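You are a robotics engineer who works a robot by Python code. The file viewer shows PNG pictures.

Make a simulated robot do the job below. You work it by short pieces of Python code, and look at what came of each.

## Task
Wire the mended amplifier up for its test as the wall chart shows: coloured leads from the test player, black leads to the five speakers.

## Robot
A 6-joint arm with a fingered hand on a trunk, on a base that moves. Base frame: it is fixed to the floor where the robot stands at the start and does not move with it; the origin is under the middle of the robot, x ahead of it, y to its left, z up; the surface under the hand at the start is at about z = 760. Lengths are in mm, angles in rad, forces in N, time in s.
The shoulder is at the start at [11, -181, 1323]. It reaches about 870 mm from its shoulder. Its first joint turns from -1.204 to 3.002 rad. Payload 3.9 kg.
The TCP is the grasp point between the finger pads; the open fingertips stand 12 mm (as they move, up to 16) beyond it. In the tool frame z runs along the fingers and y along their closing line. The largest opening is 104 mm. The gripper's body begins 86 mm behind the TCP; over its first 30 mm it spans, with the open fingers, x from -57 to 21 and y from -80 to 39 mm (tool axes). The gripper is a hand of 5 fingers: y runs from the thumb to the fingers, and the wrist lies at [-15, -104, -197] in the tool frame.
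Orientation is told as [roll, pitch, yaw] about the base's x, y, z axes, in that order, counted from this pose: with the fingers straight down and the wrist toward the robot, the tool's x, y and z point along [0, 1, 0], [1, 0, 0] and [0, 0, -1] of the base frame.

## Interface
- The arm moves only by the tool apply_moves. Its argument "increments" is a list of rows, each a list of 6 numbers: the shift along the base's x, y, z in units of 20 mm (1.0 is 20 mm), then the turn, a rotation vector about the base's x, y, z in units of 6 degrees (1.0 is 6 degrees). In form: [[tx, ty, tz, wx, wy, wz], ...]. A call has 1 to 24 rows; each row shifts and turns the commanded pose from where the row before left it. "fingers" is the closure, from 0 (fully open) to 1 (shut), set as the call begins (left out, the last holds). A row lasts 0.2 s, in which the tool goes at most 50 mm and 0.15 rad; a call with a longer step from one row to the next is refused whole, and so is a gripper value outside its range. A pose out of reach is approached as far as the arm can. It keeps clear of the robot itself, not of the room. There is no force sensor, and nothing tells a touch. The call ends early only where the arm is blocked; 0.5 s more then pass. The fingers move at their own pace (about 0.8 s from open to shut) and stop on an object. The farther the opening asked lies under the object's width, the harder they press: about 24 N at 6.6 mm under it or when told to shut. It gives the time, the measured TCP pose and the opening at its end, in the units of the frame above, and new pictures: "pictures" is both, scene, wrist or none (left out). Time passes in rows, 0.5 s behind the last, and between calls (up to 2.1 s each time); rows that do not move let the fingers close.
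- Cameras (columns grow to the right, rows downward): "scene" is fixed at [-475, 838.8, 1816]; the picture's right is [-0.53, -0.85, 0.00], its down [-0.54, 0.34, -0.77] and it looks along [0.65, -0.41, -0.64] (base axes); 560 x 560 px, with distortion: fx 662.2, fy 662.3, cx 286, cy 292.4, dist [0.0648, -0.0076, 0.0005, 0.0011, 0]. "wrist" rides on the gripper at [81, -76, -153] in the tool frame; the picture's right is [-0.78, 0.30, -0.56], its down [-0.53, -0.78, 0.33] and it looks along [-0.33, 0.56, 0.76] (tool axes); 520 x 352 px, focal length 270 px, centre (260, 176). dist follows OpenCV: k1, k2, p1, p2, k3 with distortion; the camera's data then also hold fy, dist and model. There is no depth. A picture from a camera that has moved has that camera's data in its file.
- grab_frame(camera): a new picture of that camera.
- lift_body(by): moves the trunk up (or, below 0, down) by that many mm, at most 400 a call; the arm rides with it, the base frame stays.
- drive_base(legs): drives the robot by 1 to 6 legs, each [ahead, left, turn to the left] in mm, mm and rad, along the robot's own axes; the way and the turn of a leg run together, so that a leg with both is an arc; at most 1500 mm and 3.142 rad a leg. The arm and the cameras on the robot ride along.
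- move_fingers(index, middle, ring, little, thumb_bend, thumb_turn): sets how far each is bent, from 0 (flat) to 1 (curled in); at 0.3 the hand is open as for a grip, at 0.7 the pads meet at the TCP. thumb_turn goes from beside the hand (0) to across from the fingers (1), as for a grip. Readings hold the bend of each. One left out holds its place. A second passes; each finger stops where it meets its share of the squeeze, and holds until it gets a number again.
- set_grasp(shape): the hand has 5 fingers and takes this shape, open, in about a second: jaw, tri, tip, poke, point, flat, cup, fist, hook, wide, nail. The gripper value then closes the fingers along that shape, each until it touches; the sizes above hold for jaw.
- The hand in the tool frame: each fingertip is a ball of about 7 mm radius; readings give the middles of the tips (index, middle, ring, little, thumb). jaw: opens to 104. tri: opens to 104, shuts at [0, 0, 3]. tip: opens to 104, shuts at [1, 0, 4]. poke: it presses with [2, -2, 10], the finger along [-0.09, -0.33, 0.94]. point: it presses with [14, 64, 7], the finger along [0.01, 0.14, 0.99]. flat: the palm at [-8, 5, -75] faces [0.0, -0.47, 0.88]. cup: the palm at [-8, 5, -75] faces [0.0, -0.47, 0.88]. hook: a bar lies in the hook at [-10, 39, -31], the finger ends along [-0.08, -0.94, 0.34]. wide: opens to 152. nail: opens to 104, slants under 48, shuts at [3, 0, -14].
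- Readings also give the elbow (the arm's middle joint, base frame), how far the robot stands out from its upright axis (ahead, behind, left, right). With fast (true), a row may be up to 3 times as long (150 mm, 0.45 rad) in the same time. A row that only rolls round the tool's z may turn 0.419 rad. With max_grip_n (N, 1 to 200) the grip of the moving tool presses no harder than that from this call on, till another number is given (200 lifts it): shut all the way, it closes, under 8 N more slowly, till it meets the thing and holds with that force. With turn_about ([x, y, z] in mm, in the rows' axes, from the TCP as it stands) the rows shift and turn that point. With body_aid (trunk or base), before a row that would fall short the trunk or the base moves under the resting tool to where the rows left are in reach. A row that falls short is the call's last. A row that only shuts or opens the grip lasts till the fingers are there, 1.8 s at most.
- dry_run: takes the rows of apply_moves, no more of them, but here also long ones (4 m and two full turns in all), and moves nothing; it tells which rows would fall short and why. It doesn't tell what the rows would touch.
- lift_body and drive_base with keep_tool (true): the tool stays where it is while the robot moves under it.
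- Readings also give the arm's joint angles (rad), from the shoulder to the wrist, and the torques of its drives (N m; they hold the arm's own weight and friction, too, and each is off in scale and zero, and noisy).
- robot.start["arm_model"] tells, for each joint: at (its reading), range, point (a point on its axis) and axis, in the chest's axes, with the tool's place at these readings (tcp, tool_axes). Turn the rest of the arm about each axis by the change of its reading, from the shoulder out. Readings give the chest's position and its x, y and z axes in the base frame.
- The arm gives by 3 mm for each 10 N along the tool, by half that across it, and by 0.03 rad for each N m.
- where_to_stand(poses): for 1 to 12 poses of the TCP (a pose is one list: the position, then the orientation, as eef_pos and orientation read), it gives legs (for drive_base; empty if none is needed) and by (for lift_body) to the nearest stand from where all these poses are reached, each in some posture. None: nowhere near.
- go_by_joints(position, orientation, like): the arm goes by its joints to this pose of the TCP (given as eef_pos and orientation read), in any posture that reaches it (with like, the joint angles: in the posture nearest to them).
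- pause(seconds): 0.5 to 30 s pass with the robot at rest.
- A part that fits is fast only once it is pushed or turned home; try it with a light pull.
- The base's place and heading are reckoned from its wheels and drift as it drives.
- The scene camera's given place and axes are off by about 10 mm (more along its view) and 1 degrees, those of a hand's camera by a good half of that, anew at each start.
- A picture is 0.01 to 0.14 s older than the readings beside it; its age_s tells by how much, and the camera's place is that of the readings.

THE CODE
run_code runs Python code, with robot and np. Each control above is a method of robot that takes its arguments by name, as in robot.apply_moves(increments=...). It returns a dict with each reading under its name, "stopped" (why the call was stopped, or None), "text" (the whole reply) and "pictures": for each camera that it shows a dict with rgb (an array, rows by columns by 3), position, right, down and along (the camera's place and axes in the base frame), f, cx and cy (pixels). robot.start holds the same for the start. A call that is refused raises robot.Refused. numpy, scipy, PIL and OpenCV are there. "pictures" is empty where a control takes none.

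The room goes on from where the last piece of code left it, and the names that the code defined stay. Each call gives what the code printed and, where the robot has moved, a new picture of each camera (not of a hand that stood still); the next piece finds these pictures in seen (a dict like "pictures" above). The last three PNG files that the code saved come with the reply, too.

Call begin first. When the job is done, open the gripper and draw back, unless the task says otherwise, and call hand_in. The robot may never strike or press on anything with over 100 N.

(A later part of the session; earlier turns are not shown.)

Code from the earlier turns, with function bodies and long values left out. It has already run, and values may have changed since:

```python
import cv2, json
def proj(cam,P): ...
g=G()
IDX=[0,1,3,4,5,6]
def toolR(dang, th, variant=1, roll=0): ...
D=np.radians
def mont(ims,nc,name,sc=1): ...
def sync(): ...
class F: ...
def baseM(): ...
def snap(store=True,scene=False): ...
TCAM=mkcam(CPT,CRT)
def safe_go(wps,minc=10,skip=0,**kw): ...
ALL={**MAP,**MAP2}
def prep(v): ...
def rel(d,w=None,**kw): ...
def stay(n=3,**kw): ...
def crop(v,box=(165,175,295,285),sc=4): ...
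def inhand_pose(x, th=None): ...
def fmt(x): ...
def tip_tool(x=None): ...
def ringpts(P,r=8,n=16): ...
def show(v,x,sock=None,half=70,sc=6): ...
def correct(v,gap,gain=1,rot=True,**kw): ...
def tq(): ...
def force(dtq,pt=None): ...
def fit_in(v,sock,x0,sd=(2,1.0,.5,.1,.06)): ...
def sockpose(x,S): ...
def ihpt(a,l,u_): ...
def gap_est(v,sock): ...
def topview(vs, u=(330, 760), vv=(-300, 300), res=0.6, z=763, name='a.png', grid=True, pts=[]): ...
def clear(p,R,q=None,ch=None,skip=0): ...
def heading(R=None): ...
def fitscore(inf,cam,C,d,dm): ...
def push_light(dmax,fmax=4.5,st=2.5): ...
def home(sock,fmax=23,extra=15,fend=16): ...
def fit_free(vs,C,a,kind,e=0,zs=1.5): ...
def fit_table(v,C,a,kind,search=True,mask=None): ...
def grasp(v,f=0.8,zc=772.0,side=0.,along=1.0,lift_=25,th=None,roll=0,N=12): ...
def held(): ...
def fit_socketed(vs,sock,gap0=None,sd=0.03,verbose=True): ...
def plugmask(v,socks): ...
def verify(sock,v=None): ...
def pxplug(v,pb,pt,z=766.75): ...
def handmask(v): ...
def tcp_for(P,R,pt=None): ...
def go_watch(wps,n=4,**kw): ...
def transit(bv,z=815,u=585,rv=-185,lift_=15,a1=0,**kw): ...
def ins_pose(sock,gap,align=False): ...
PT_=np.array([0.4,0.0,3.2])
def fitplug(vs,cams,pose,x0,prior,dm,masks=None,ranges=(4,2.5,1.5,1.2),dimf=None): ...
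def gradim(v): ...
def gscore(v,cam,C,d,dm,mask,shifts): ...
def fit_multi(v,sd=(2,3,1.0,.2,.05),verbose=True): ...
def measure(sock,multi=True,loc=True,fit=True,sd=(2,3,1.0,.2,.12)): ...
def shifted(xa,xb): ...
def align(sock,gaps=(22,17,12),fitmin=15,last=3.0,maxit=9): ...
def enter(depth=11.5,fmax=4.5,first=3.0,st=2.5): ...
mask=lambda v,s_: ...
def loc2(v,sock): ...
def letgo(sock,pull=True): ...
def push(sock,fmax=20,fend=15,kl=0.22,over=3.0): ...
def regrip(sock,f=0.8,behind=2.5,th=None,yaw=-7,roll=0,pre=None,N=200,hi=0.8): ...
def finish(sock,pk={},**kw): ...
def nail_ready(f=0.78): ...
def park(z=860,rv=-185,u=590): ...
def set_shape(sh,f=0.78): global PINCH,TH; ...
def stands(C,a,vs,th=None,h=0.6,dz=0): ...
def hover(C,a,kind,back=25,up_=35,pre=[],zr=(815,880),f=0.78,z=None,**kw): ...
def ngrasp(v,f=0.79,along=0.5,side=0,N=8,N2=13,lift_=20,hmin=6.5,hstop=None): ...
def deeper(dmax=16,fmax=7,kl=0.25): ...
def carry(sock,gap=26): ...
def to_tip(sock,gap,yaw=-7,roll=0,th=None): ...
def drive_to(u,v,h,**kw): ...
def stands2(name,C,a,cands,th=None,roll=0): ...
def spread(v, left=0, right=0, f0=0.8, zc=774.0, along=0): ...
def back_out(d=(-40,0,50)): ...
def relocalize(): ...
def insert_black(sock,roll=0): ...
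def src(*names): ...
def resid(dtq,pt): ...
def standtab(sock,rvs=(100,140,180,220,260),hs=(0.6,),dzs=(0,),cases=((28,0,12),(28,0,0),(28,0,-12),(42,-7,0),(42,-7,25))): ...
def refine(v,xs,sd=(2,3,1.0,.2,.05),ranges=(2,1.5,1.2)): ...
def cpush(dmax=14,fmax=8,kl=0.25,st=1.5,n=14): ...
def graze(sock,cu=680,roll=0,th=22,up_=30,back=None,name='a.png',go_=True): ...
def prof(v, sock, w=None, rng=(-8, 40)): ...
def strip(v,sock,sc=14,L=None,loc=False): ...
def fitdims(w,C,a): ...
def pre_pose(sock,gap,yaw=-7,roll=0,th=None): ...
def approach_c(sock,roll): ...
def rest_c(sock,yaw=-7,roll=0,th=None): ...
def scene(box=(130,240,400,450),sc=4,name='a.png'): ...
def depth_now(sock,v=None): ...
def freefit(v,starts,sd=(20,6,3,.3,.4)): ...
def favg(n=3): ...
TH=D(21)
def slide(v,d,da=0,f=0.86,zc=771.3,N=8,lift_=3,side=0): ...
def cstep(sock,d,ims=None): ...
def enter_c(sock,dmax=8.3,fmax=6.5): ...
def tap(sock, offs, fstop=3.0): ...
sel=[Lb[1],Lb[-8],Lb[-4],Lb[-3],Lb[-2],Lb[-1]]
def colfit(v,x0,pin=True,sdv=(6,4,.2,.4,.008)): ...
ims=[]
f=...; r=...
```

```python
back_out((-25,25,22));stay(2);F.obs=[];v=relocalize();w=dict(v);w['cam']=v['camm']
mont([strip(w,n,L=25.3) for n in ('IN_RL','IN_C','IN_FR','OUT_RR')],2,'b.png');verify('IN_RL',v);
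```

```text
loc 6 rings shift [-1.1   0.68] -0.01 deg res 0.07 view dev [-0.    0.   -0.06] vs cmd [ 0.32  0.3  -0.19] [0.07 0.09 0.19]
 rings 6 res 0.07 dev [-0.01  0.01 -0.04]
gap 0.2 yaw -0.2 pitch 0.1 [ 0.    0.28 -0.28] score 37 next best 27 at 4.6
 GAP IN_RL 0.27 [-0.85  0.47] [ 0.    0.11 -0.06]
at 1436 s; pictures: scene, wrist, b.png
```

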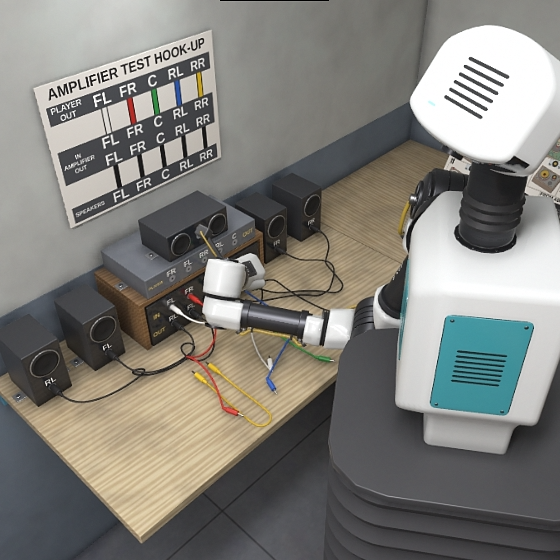

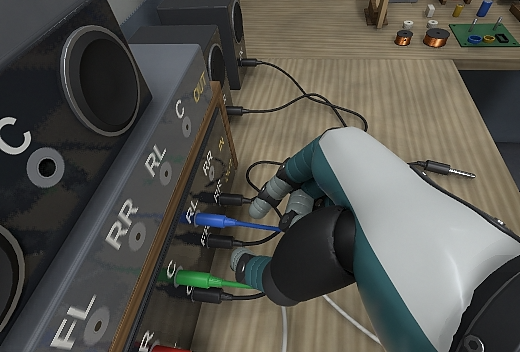

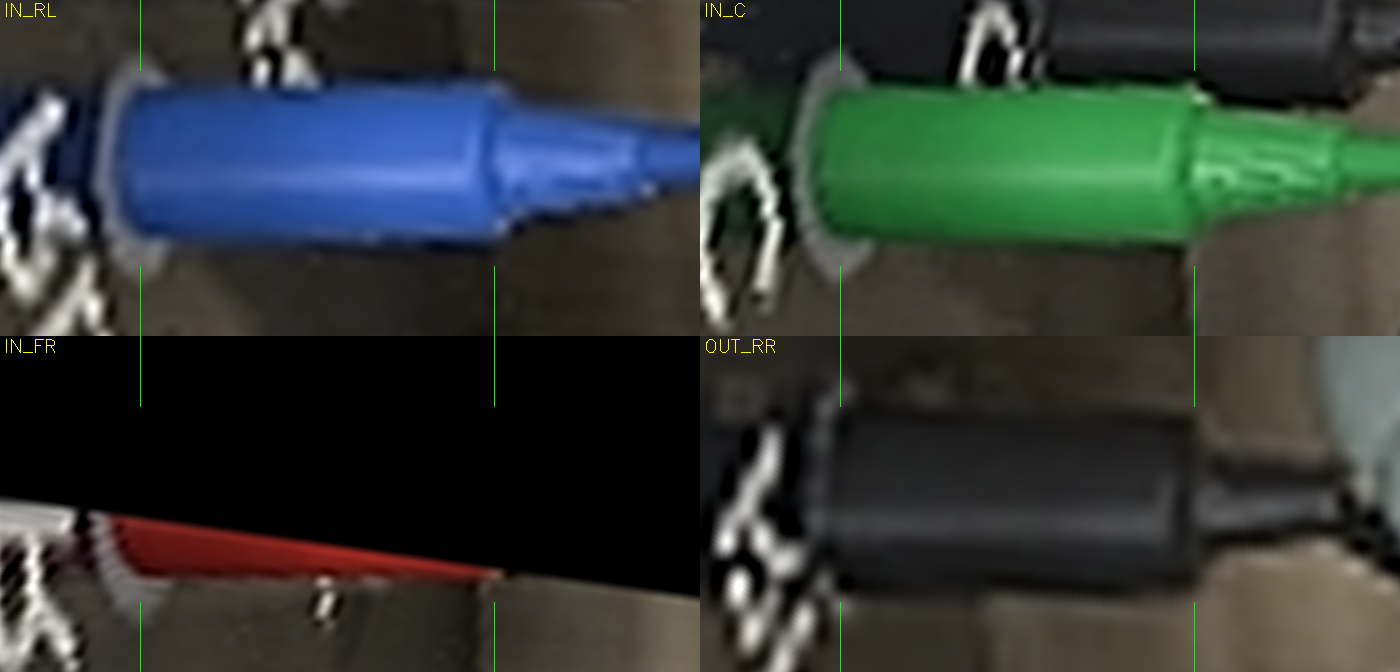

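```python
back_out((-45,-20,30))
drive_to(15,500,0.6);F.obs=[];v0=relocalize()
v=hover((542,317.5),D(0),'c',f=0.8,up_=45)
scene(name='b.png')
```

```text
base [ 12.44 504.91   0.6 ] tcp [585.15 339.27 913.33]
loc 6 rings shift [ 1.29 -2.19] -0.05 deg res 0.14 view dev [ 0.   -0.    0.04] vs cmd [-0.33 -1.   -1.09] [ 0.02 -0.07  0.01]
path q 0.25 (56.9, 6, 5) [array([551., 327., 876.]), array([515., 317., 839.]), array([515., 317., 814.])]
table fit [542.3  317.14] -1.7 deg score 37.1
at 1441 s; pictures: scene, wrist, a.png, b.png
```

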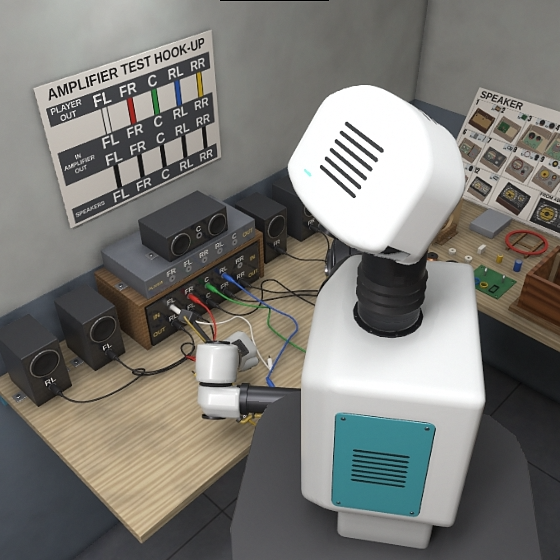

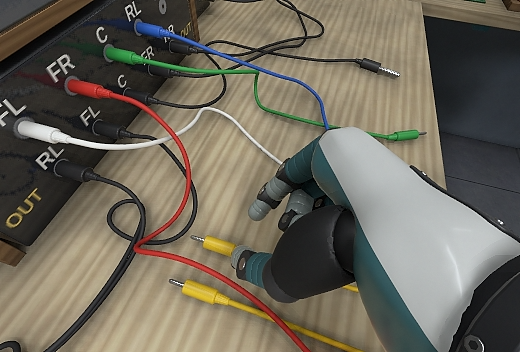

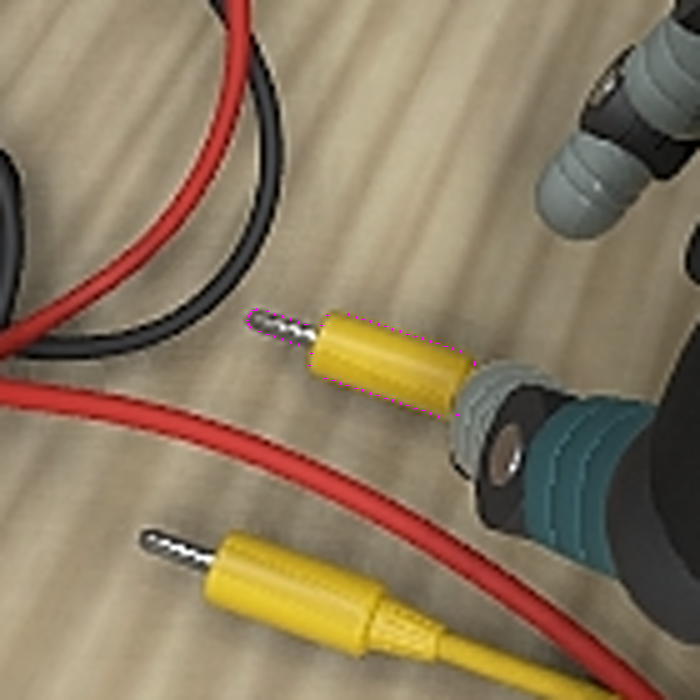

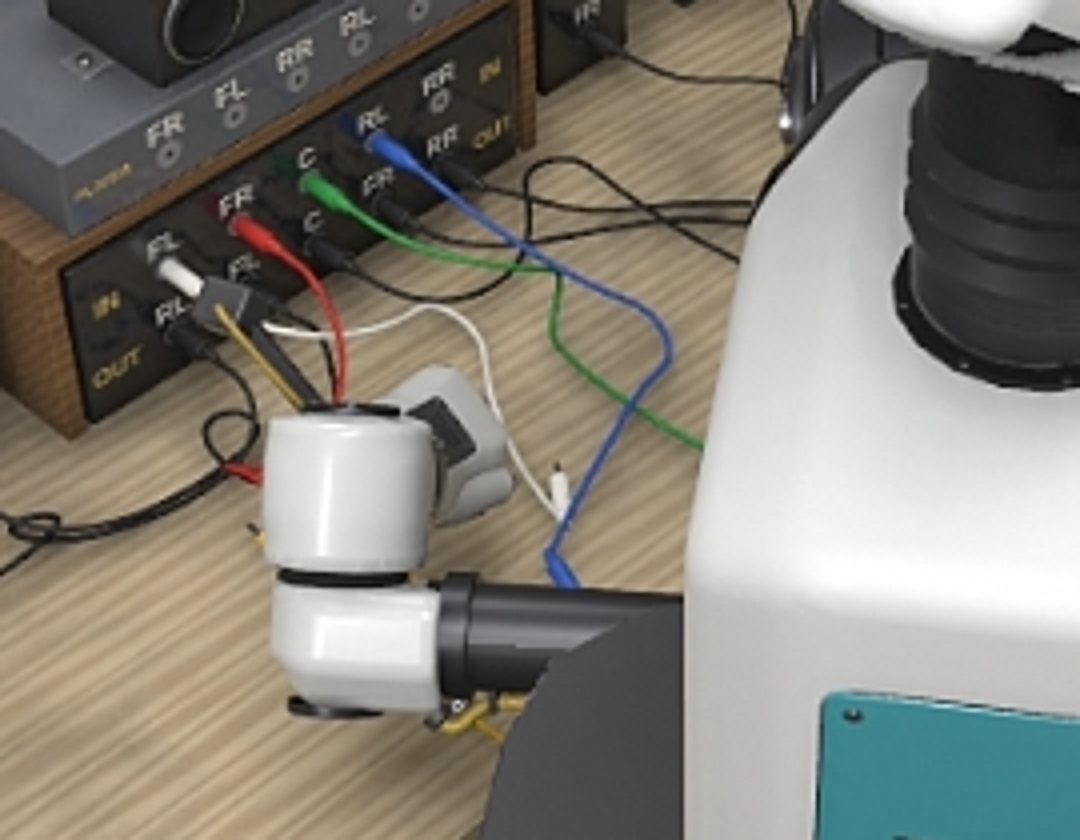

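```python
C,a=slide(v,(-12,-38),D(-3),zc=771.3)
set_shape('nail');v=hover(C,a,'c',back=30)
```

```text
table fit [542.42 316.43] -0.3 deg score 23.4
 down F [-1.83  1.71  4.39]
 shut 1.4 [  0.6   8.4   4.6   1.3 -10.8   4. ]
 slid 0.0 [ 2.3  2.8  2.9  3.5 -7.2  2.8]
at [528.36 280.96 777.23] err [1.35 1.89 5.51] [ 0.18 -0.59  0.15]
Traceback (most recent call last):
  File "code161", line 10, in slide
    rel([0,0,-lift_],step=2);stay(3,fingers=0.8);v4=snap();rel([0,0,55],step=10)
    ~~~^^^^^^^^^^^^^^^^^^^^^
  File "code30", line 12, in rel
    return go([(g.cp+np.array(d,float),R)],**kw)
  File "code30", line 4, in go
    r=_go(wps,**kw)
  File "code15", line 18, in go
    print('at',g.p,'err',e,er); g.lastcmd=Q[-1]; sync(); raise RuntimeError('off plan')
                                                         ^^^^^^^^^^^^^^^^^^^^^^^^^^^^^^
RuntimeError: off plan
at 1450 s; pictures: scene, wrist
```

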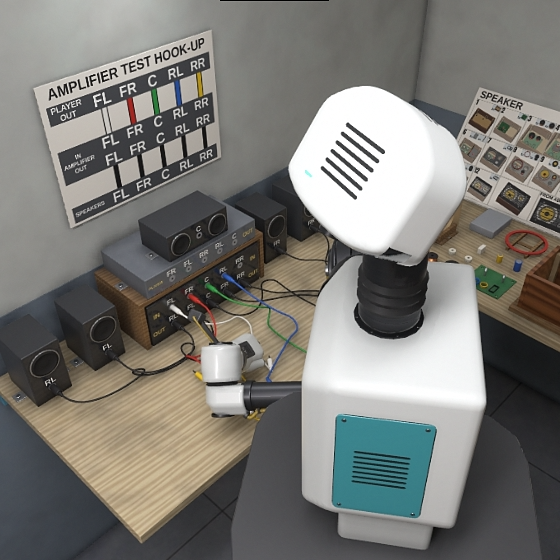

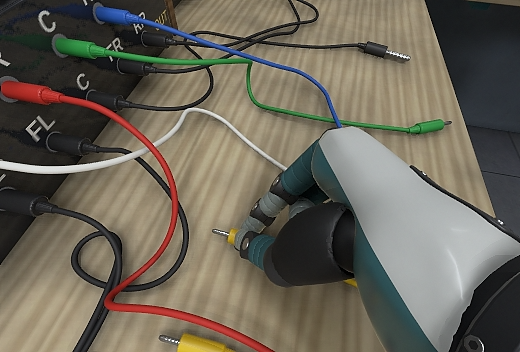

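```python
rel([0,0,10],step=5,tol=8);rel([-5,0,48],step=12);stay(2,fingers=0.8);sync()
set_shape('nail');v=hover((530,279),D(-3),'c',back=30)
```

```text
at [527.99 276.73 780.43] err [-0.36 -4.23 -6.8 ] [-0.13  0.47 -0.11]
Traceback (most recent call last):
  File "code176", line 1, in <module>
    rel([0,0,10],step=5,tol=8);rel([-5,0,48],step=12);stay(2,fingers=0.8);sync()
    ~~~^^^^^^^^^^^^^^^^^^^^^^^
  File "code30", line 12, in rel
    return go([(g.cp+np.array(d,float),R)],**kw)
  File "code30", line 4, in go
    r=_go(wps,**kw)
  File "code15", line 18, in go
    print('at',g.p,'err',e,er); g.lastcmd=Q[-1]; sync(); raise RuntimeError('off plan')
                                                         ^^^^^^^^^^^^^^^^^^^^^^^^^^^^^^
RuntimeError: off plan
at 1451 s; pictures: scene, wrist
```

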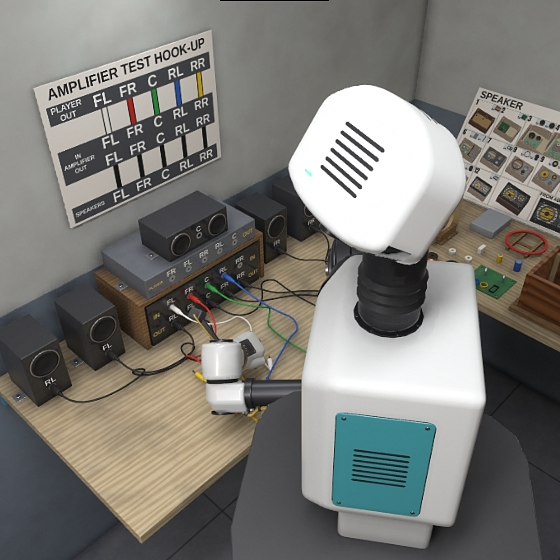

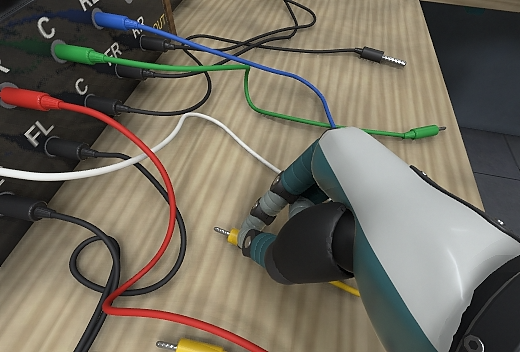

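```python
rel([-5,0,50],step=12,hold=1);stay(2,fingers=0.8);sync()
set_shape('nail');v=hover((530,279),D(-3),'c',back=30)
```

```text
path q 0.32 (33.3, 6, 5) [array([514., 280., 821.]), array([504., 280., 811.]), array([504., 280., 786.])]
table fit [533.12 282.25] -10.6 deg score 38.0
at 1459 s; pictures: scene, wrist, a.png
```

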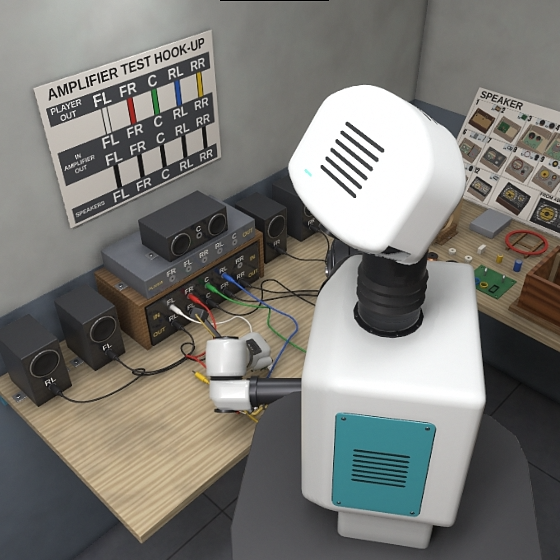

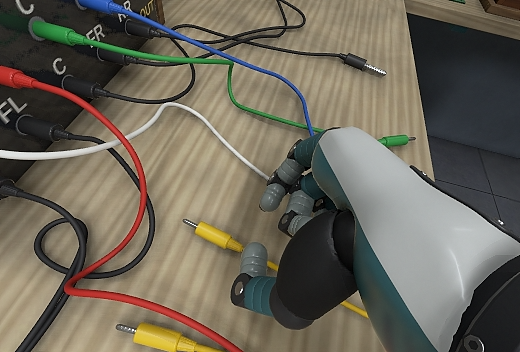

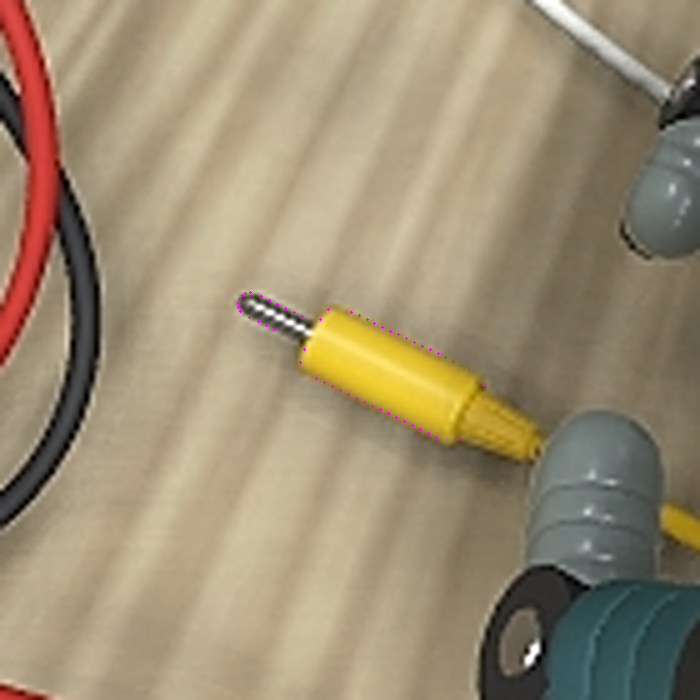

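```python
v=ngrasp(v,f=0.8,along=2);print('opening',g.r['opening'])
```

```text
table fit [532.75 281.84] -10.7 deg score 31.7
 down 11.9/11.7/-0.7N 10.6/9.1/-0.3N 9.0/9.1/0.1N 7.9/8.4/2.8N
 shut [  4.4   8.4 -12.5   2.  -13.2 -15.2]
 on bench C [-1.58  1.   11.07] yaw 0.0 pitch 0.0 pinch [-3.68  2.4  13.73]
 lifted [  4.7   6.8 -12.6   3.2 -13.5 -14.6]
multi score 23.3 C [-2.49  3.51 11.04] yaw 0.4 pitch -0.0
opening 3.8
at 1467 s; pictures: scene, wrist, b.png
```

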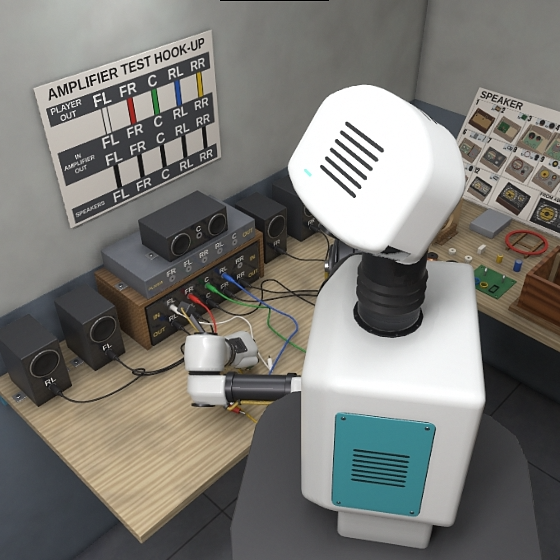

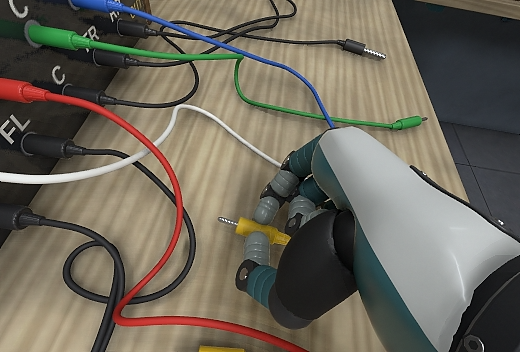

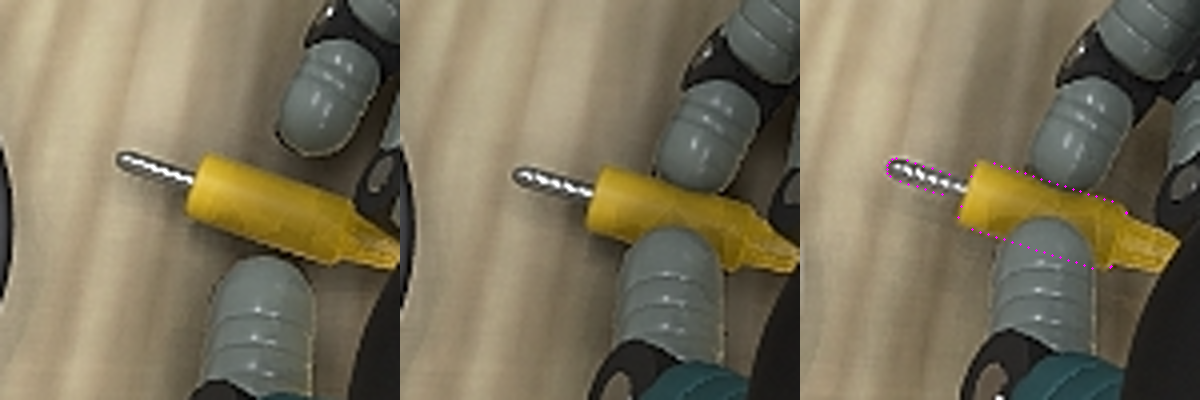

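```python
g.ih0[2]=10.2
safe_go([(np.array([535,295,850.]),toolR(D(-5),TH)),(np.array([565,315,885.]),toolR(0,TH))],skip=2,step=15);held()
drive_to(15,385,0.6);held();scene(name='b.png');print(g.r['opening'])
drive_to(15,280,0.6);held();scene();print(g.r['opening'])
```

```text
base [ 15.95 382.49   0.6 ] tcp [563.89 192.54 885.53]
3.9
base [ 17.3  281.27   0.6 ] tcp [563.25  90.24 884.63]
3.9
at 1474 s; pictures: scene, wrist, b.png, a.png
```

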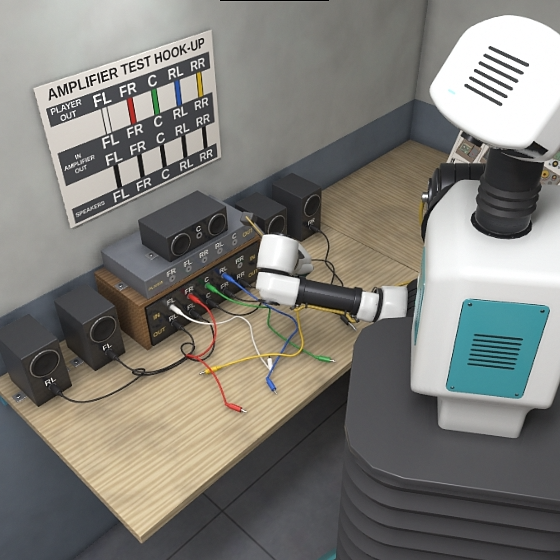

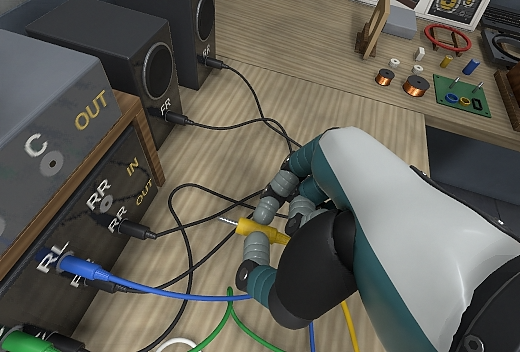

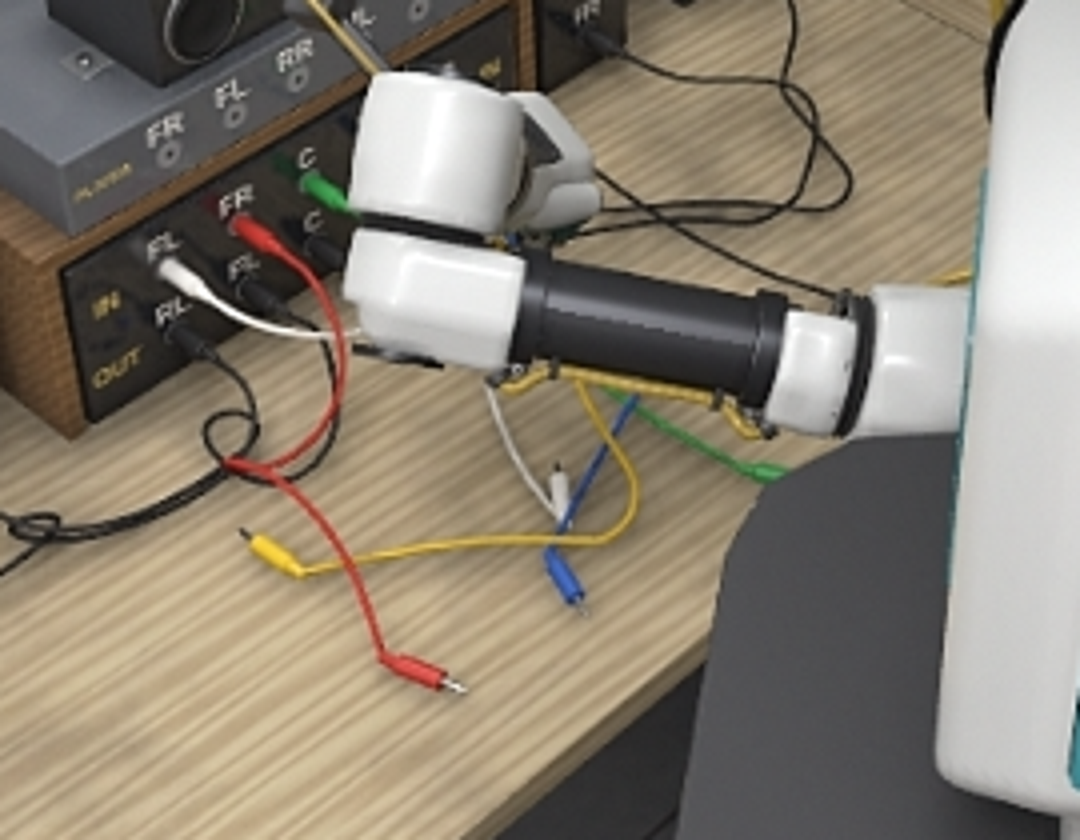

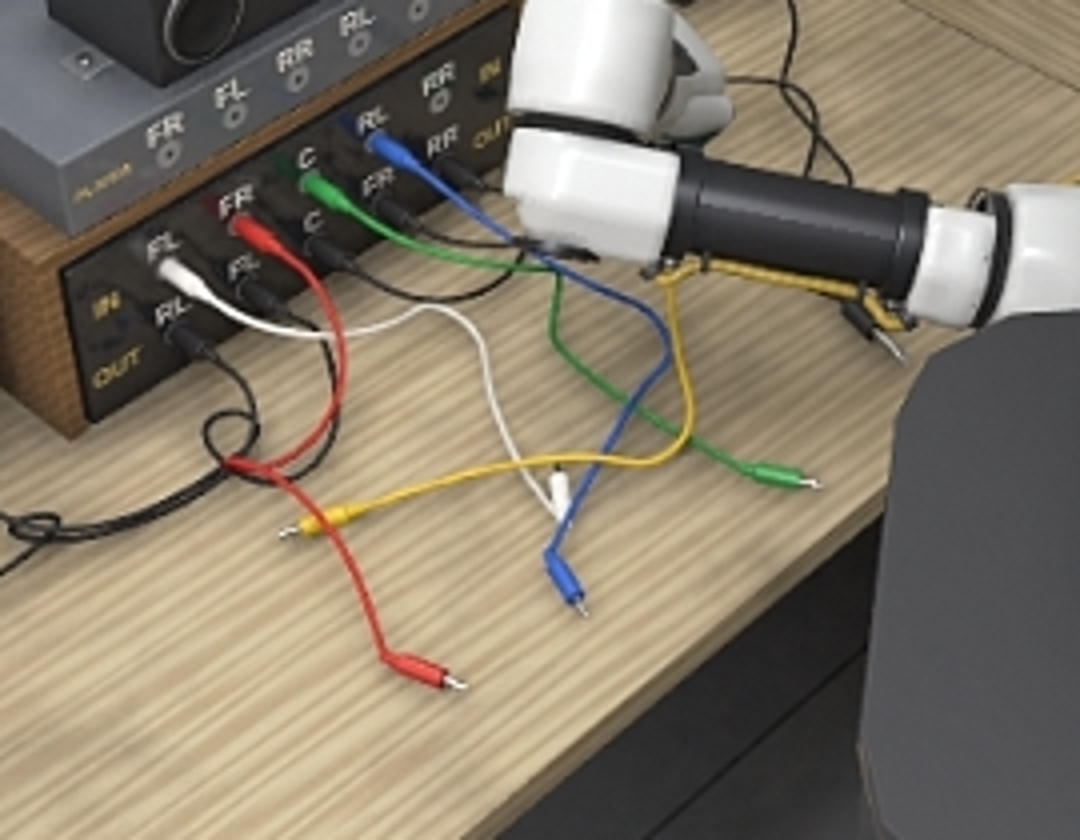

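```python
safe_go([(np.array([590,35,875.]),toolR(D(-5),TH))],skip=2,step=12);held();scene(name='b.png')
v=approach_c('IN_RR',15);print(g.r['opening'])
```

```text
loc 2 rings shift [1.93 4.37] -0.96 deg res 0.06 view dev [0.   0.   0.15] vs cmd [ 0.3  -0.14 -0.43] [ 0.01 -0.01  0.11]
multi score 19.2 C [-2.59  3.13 10.15] yaw 1.6 pitch 0.6
C [-2.8   4.25 10.2 ] yaw 2.6 pitch 0.8 tipz 10.6 sc 14 | rings 2 0.15 tip-sock [-30.26   1.26  -0.11] dir 1.0 0.6
C [-2.72  4.11 10.2 ] yaw 2.4 pitch 0.9 tipz 10.6 sc 15 | rings 1 0.00 tip-sock [-20.85  -0.42   0.82] dir 0.8 0.6
C [-2.53  3.14 10.19] yaw 0.9 pitch 0.7 tipz 10.5 sc 20 | rings 1 0.01 tip-sock [-14.95  -2.18  -0.94] dir -0.6 0.1
 plug shifted in hand
 last check: shift 0.2 px score 19
(-3.5, 10, 2) cam at depth 10 [ 678.  118. 1018.]
3.8
at 1486 s; pictures: scene, wrist, b.png, a.png
```

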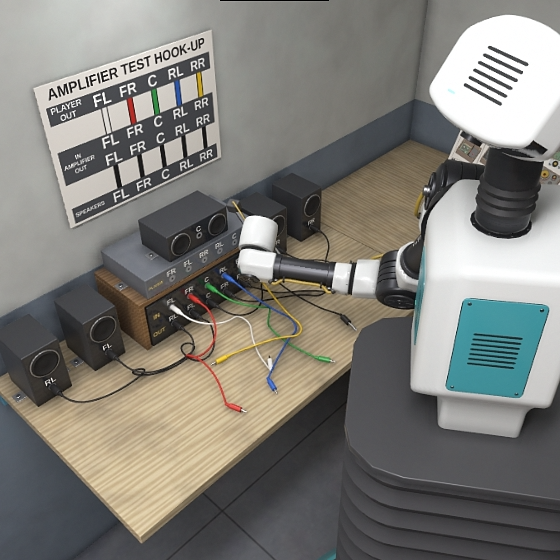

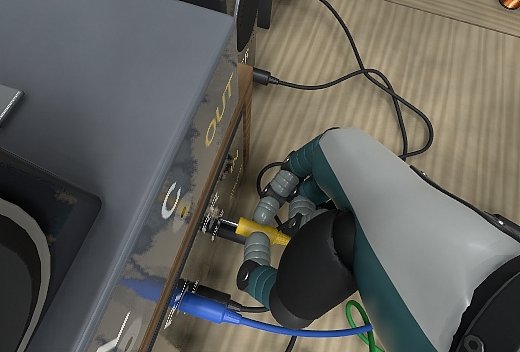

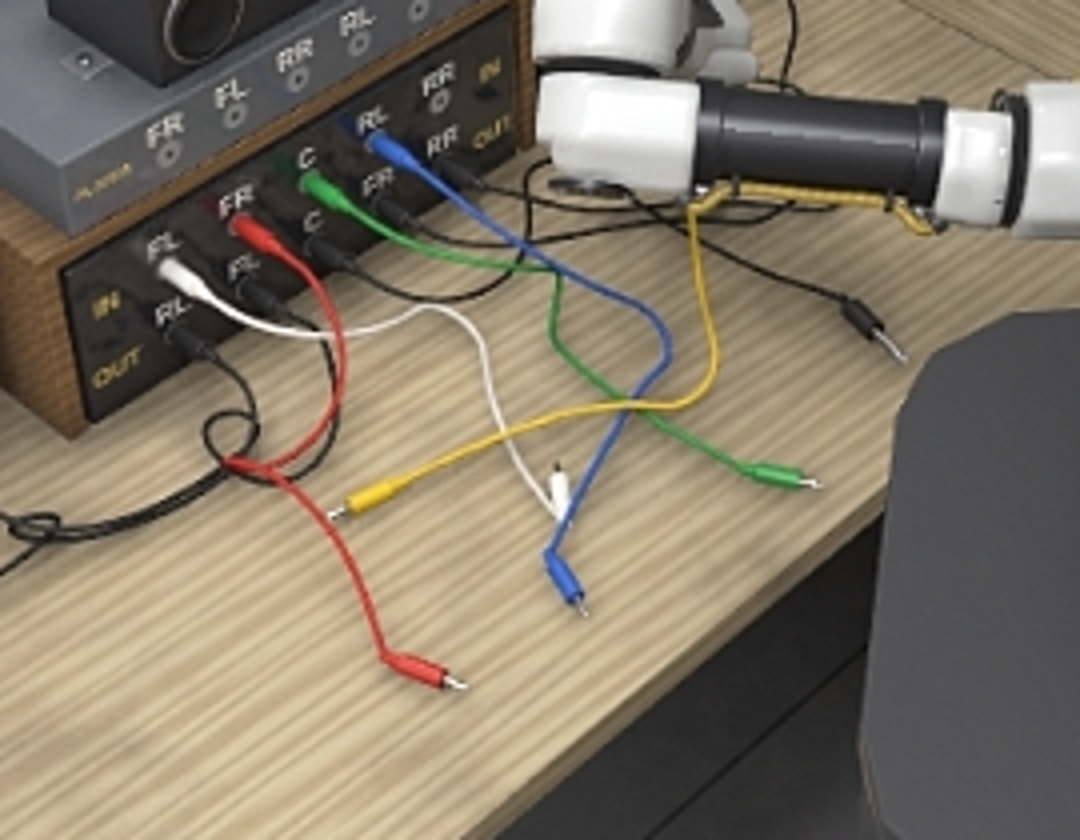

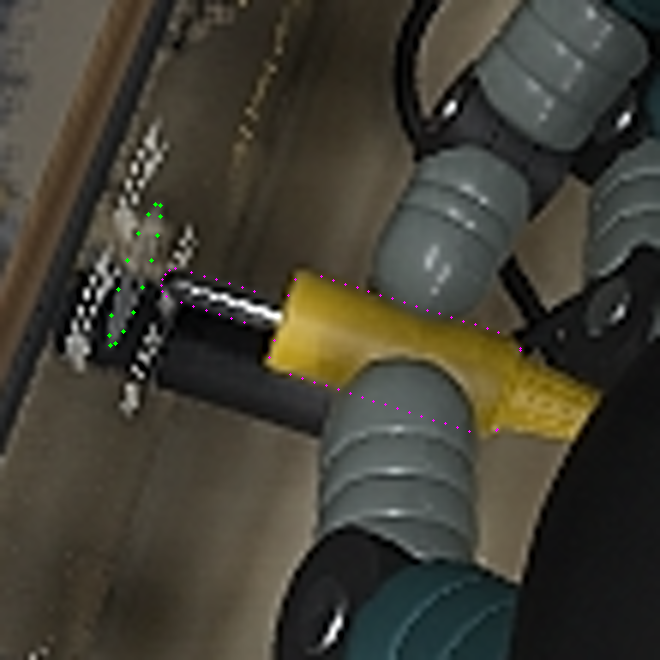

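```python
g.off=0;print(tap('IN_RR',(0,-2,2)),g.off)
```

```text
offset 0
[4.6 0.  0. ] dep 1.6 real 0.8 F [-1.74  0.72  0.42] slip 0.6 yaw 0.4 op 3.8
[1.6 0.  0. ] dep 3.2 real 2.6 F [-1.9   0.42  0.02] slip 0.6 yaw 0.9 op 3.8
True 0
at 1492 s; pictures: scene, wrist, b.png
```

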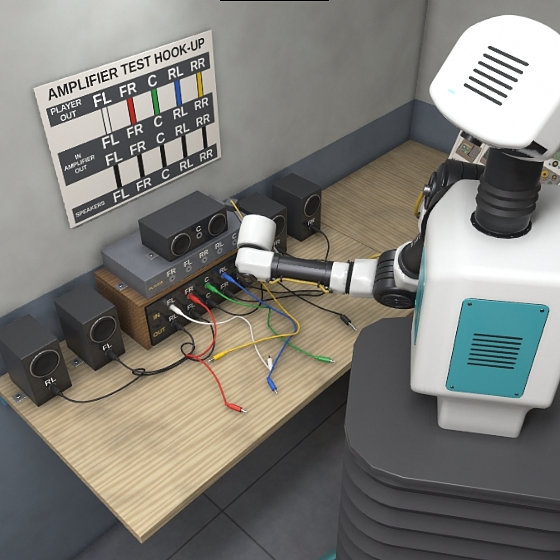

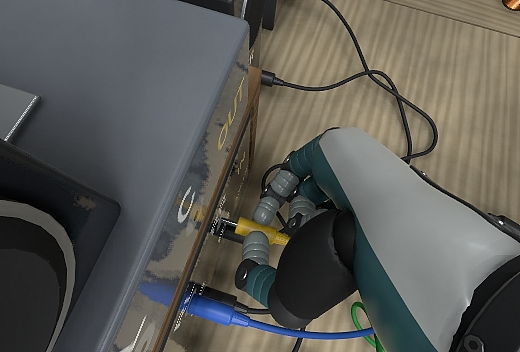

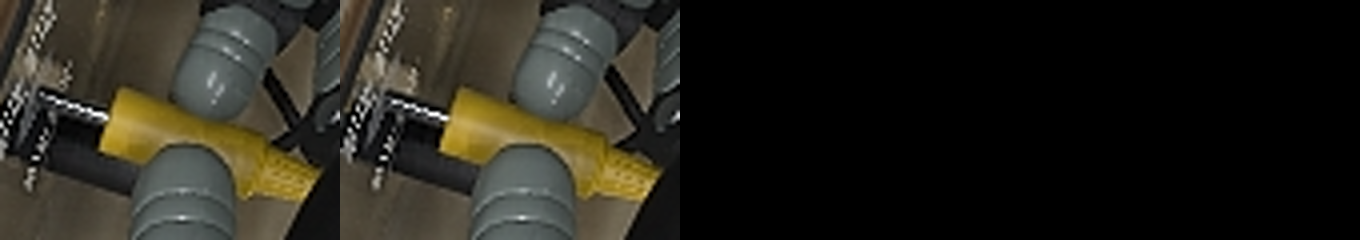

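```python
enter_c('IN_RR',dmax=8.5,fmax=6)
```

```text
[1.5 0.  0. ] dep 4.7 real 3.5 F [-3.13 -0.57 -0.29] slip 0.5 yaw 3.6 op 3.8
[ 1.5 -0.2 -0.2] dep 6.2 real 2.8 F [-4.48  0.13  0.31] slip -0.9 yaw 1.1 op 3.9
[ 1.5 -0.1 -0. ] dep 7.7 real 3.0 F [-4.85 -0.39  0.21] slip -0.9 yaw 1.8 op 3.8
[ 1.5 -0.2 -0.1] dep 9.2 real 5.6 F [-5.11  0.07  0.41] slip -0.9 yaw 1.2 op 3.8
[ 1.5 -0.1 -0. ] dep 10.7 real 7.4 F [-7.87  1.96  2.95] slip -1.4 yaw 1.3 op 3.7
lat [-0.65 -0.23]
at 1500 s; pictures: scene, wrist, b.png
```

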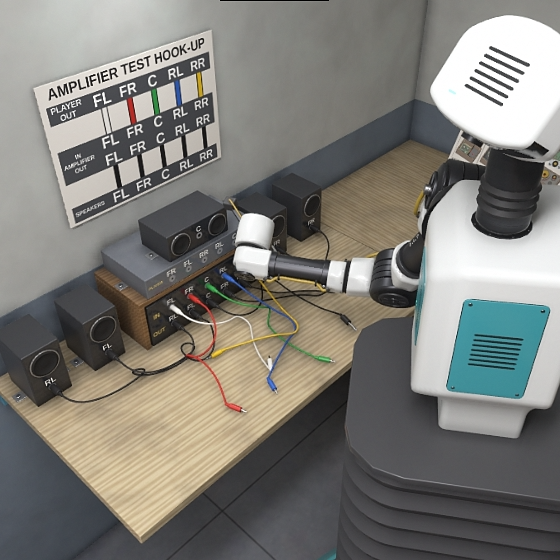

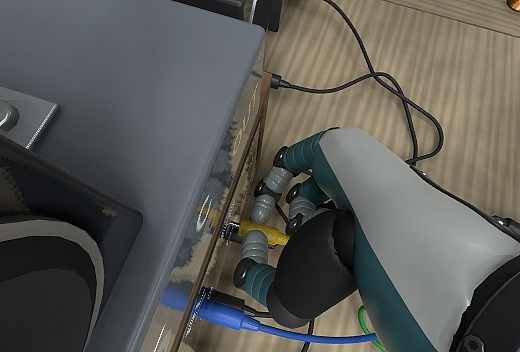

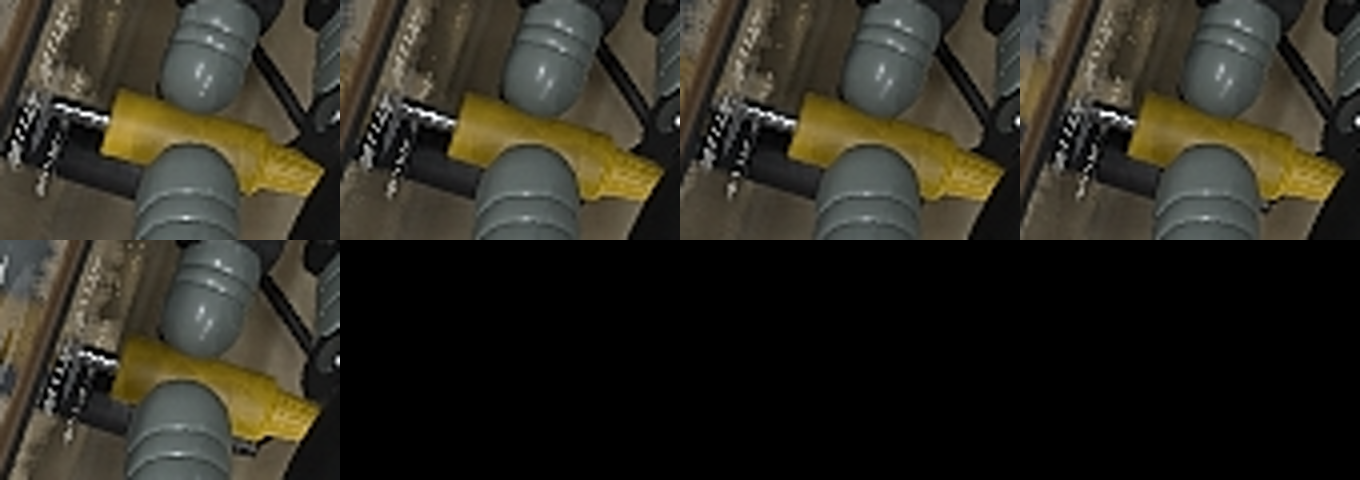

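```python
x=rest_c('IN_RR')
```

```text
gap 7.2 yaw -1.7 pitch 1.1 [-0.    0.07  0.22] score 63 next best 46 at 3.7
 before closing, error [ 0.86 -0.35  0.75]
 regrip sep 16.8 [ 1.8  8.8  3.1  0.5 -8.   2.8] [ 0.34 -0.36  0.66]
  push adv:moved/F 4:1.0/6N 6:0.8/10N 8:2.4/11N 10:3.1/14N 12:4.7/15N 14:8.4/13N lat [0.82 2.  ] F [-12.56  -0.43   8.23] [ 1.9  4.9  3.3 -0.9 -1.7  1.5]
  pull [ 2.13 -3.15  5.4 ]
 rings 2 res 0.02 dev [-0.88  0.09  0.07]
gap 5.5 yaw -0.7 pitch 0.5 [ 0.    0.08 -0.35] score 28 next best 25 at 3.2
 GAP IN_RR 5.57 [-1.03  0.62] [ 0.    0.06 -0.04]
at 1527 s; pictures: scene, wrist, c.png
```

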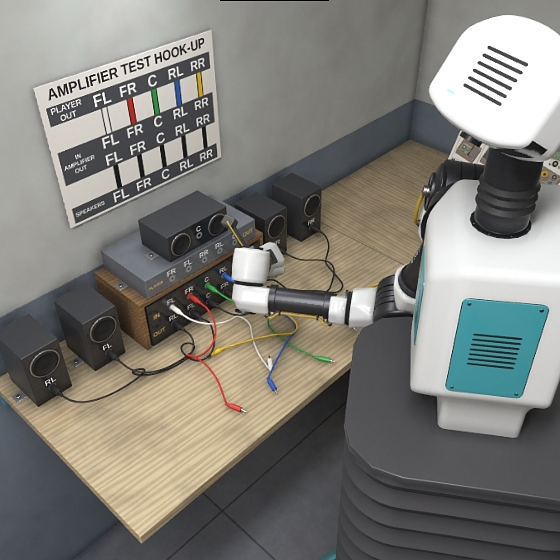

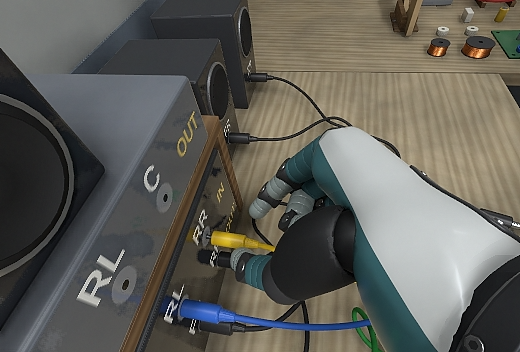

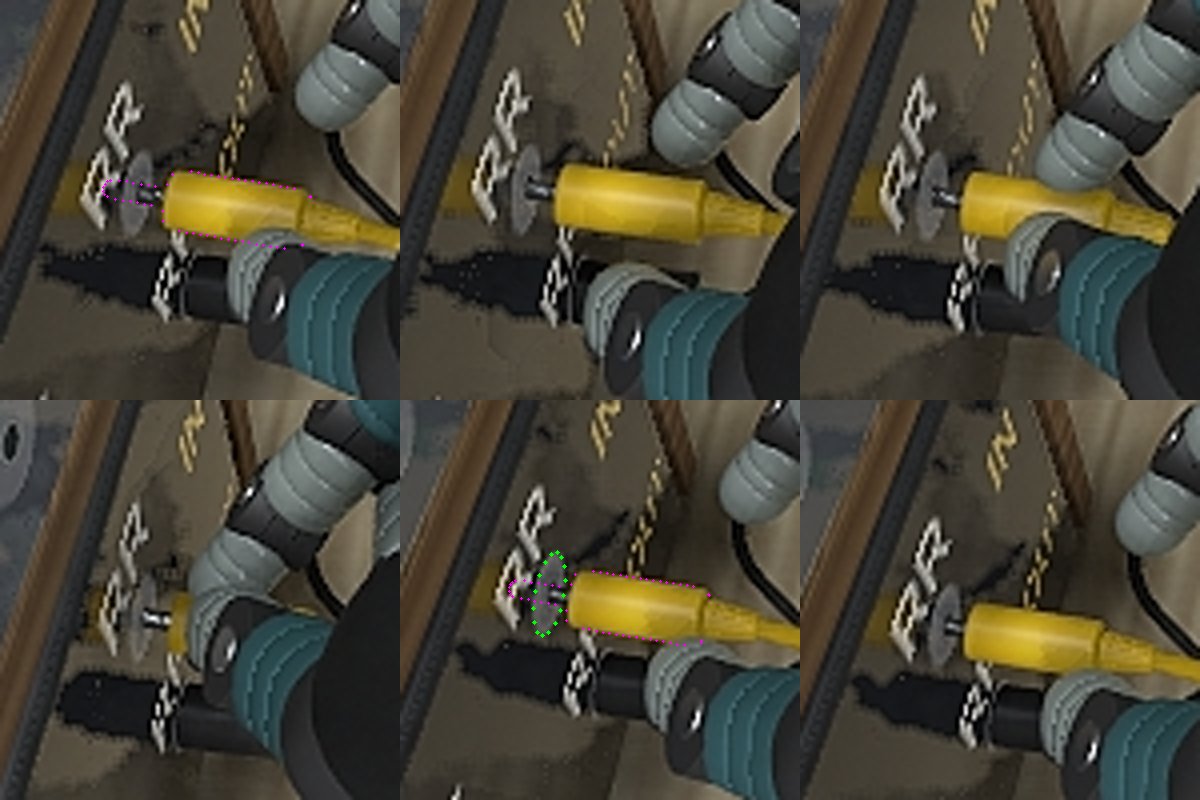

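```python
def push(sock,fmax=20,fend=15,kl=0.22,over=3.0,zlim=0.8):
    rel([0.5,0,0],tol=7);g.T0=T0=(tq()+np.array(stay(1)['joint torques'])[IDX])/2;tot=0.5;u0=g.p[0]-0.5;lat=np.zeros(2);f=np.zeros(3);log=[]
    for i in range(32):
        fa=-f[0];st=3 if fa<8 else 2 if fa<fmax-4 else 1.2
        dl=np.clip(f[1:]*kl,-0.6,0.6);dl=np.clip(lat+dl,[-2,-2],[2,zlim])-lat;lat+=dl
        rel([st,*dl],tol=14,rtol=4);tot+=st;f=force(tq()-T0,PT_);mv=g.p[0]-u0
        log.append('%.0f:%.1f/%.0fN'%(tot,mv,-f[0]))
        if -f[0]>fmax or abs(g.tips[0][1]-g.tips[4][1])<12 or (mv>g.gap+over and -f[0]>fend) or mv>g.gap+over+4: break
    print('  push adv:moved/F',' '.join(log),'lat',lat,'F',f,g.tips[[0,4]].ravel())
    g.f=f;g.ims.append(crop(snap(),(195,180,295,280)))
pre_pose('IN_RR',5.5)
x=finish('IN_RR',pk=dict(fend=17,fmax=21),N=22,behind=4,hi=-0.7)
```

```text
gap 5.6 yaw -0.2 pitch 2.4 [ 0.01  0.2  -0.15] score 63 next best 57 at 3.8
 before closing, error [-0.05 -0.85  0.16]
 regrip sep 18.9 [  1.    7.8   3.7  -0.2 -11.1   2.4] [ 0.45 -0.74 -1.14]
  push adv:moved/F 4:2.6/5N 6:3.4/9N 8:4.9/11N 10:4.8/12N 12:8.2/11N 14:8.6/14N 16:9.1/14N 18:11.6/16N 20:14.4/10N lat [ 0.6  -0.45] F [-10.31  -0.19  -8.21] [ 1.1  6.6  3.6 -0.8 -7.4  0.9]
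  pull [ -0.17  -1.99 -10.97]
 rings 2 res 0.04 dev [ 0.18 -0.38 -0.9 ]
gap -1.5 yaw -0.3 pitch 0.2 [ 0.   -0.15 -0.18] score 27 next best 22 at 0.4
 GAP IN_RR -1.47 [-0.18  0.19] [-0.   -0.04  0.  ]
DONE IN_RR
at 1548 s; pictures: scene, wrist, c.png
```

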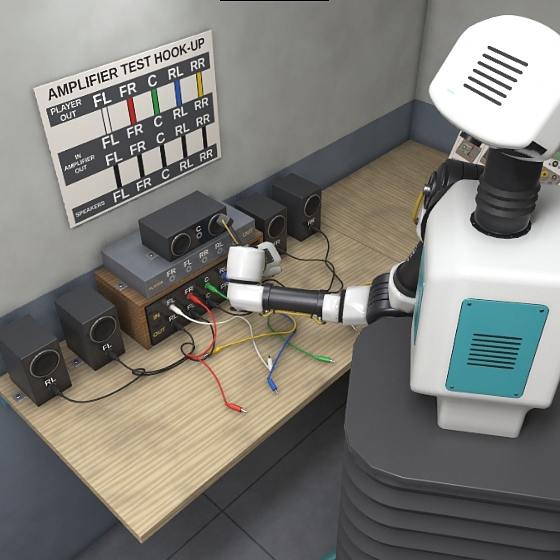

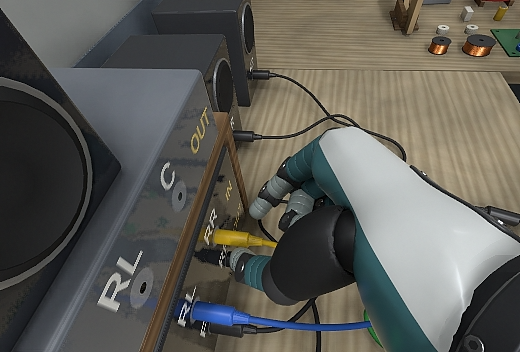

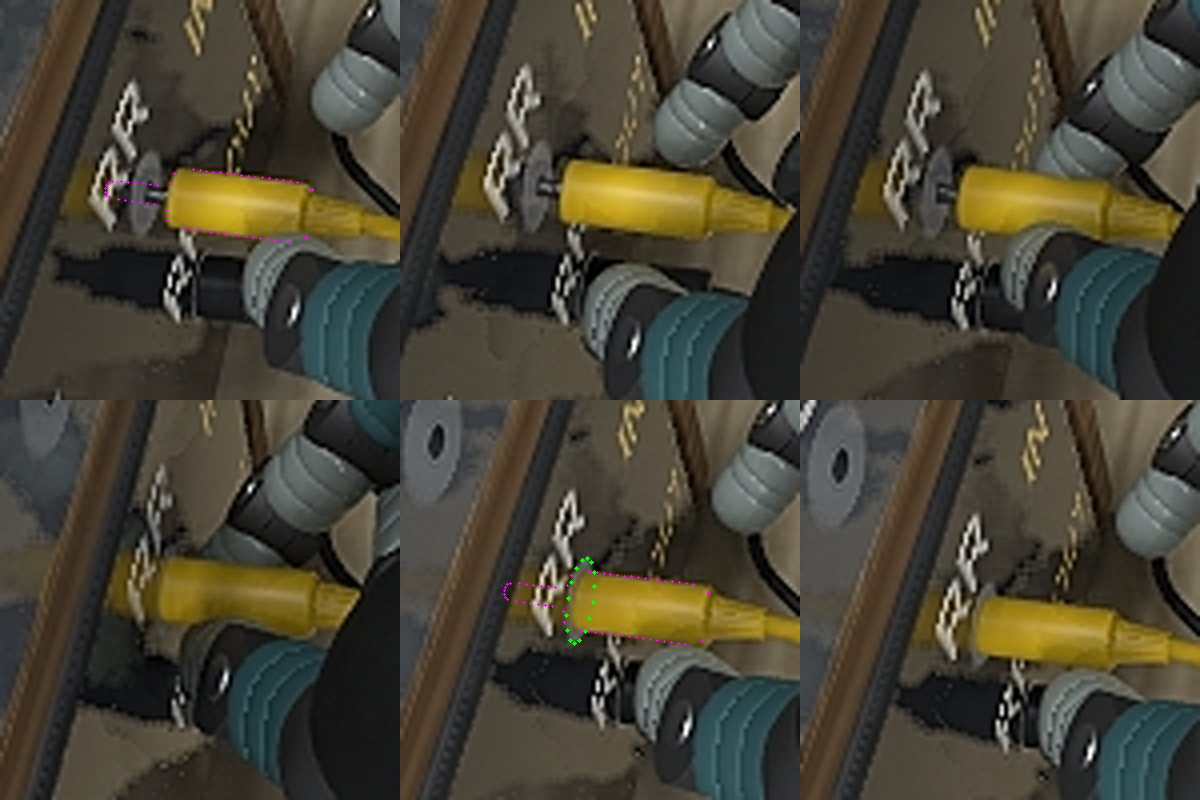

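```python
back_out((-30,60,28));stay(2);F.obs=[];v=relocalize();w=dict(v);w['cam']=v['camm']
mont([strip(w,n,L=25.3) for n in ('IN_RR','IN_RL','IN_C','OUT_RR')],2,'b.png');verify('IN_RR',v);print(baseM())
```

```text
loc 3 rings shift [ 0.16 -0.03] -0.03 deg res 0.16 view dev [ 0.   -0.    0.29] vs cmd [ 0.15 -0.5   0.37] [-0.05 -0.09 -0.01]
 rings 3 res 0.16 dev [ 0.   -0.    0.29]
gap -0.4 yaw 0.3 pitch -0.2 [ 0.   -0.02 -0.03] score 38 next best 29 at 2.8
 GAP IN_RR -0.34 [ 0.28 -0.17] [ 0. -0. -0.]
(np.float64(18.76296991737255), np.float64(284.6372106937121), np.float64(0.6014392643008719))
at 1550 s; pictures: scene, wrist, b.png
```

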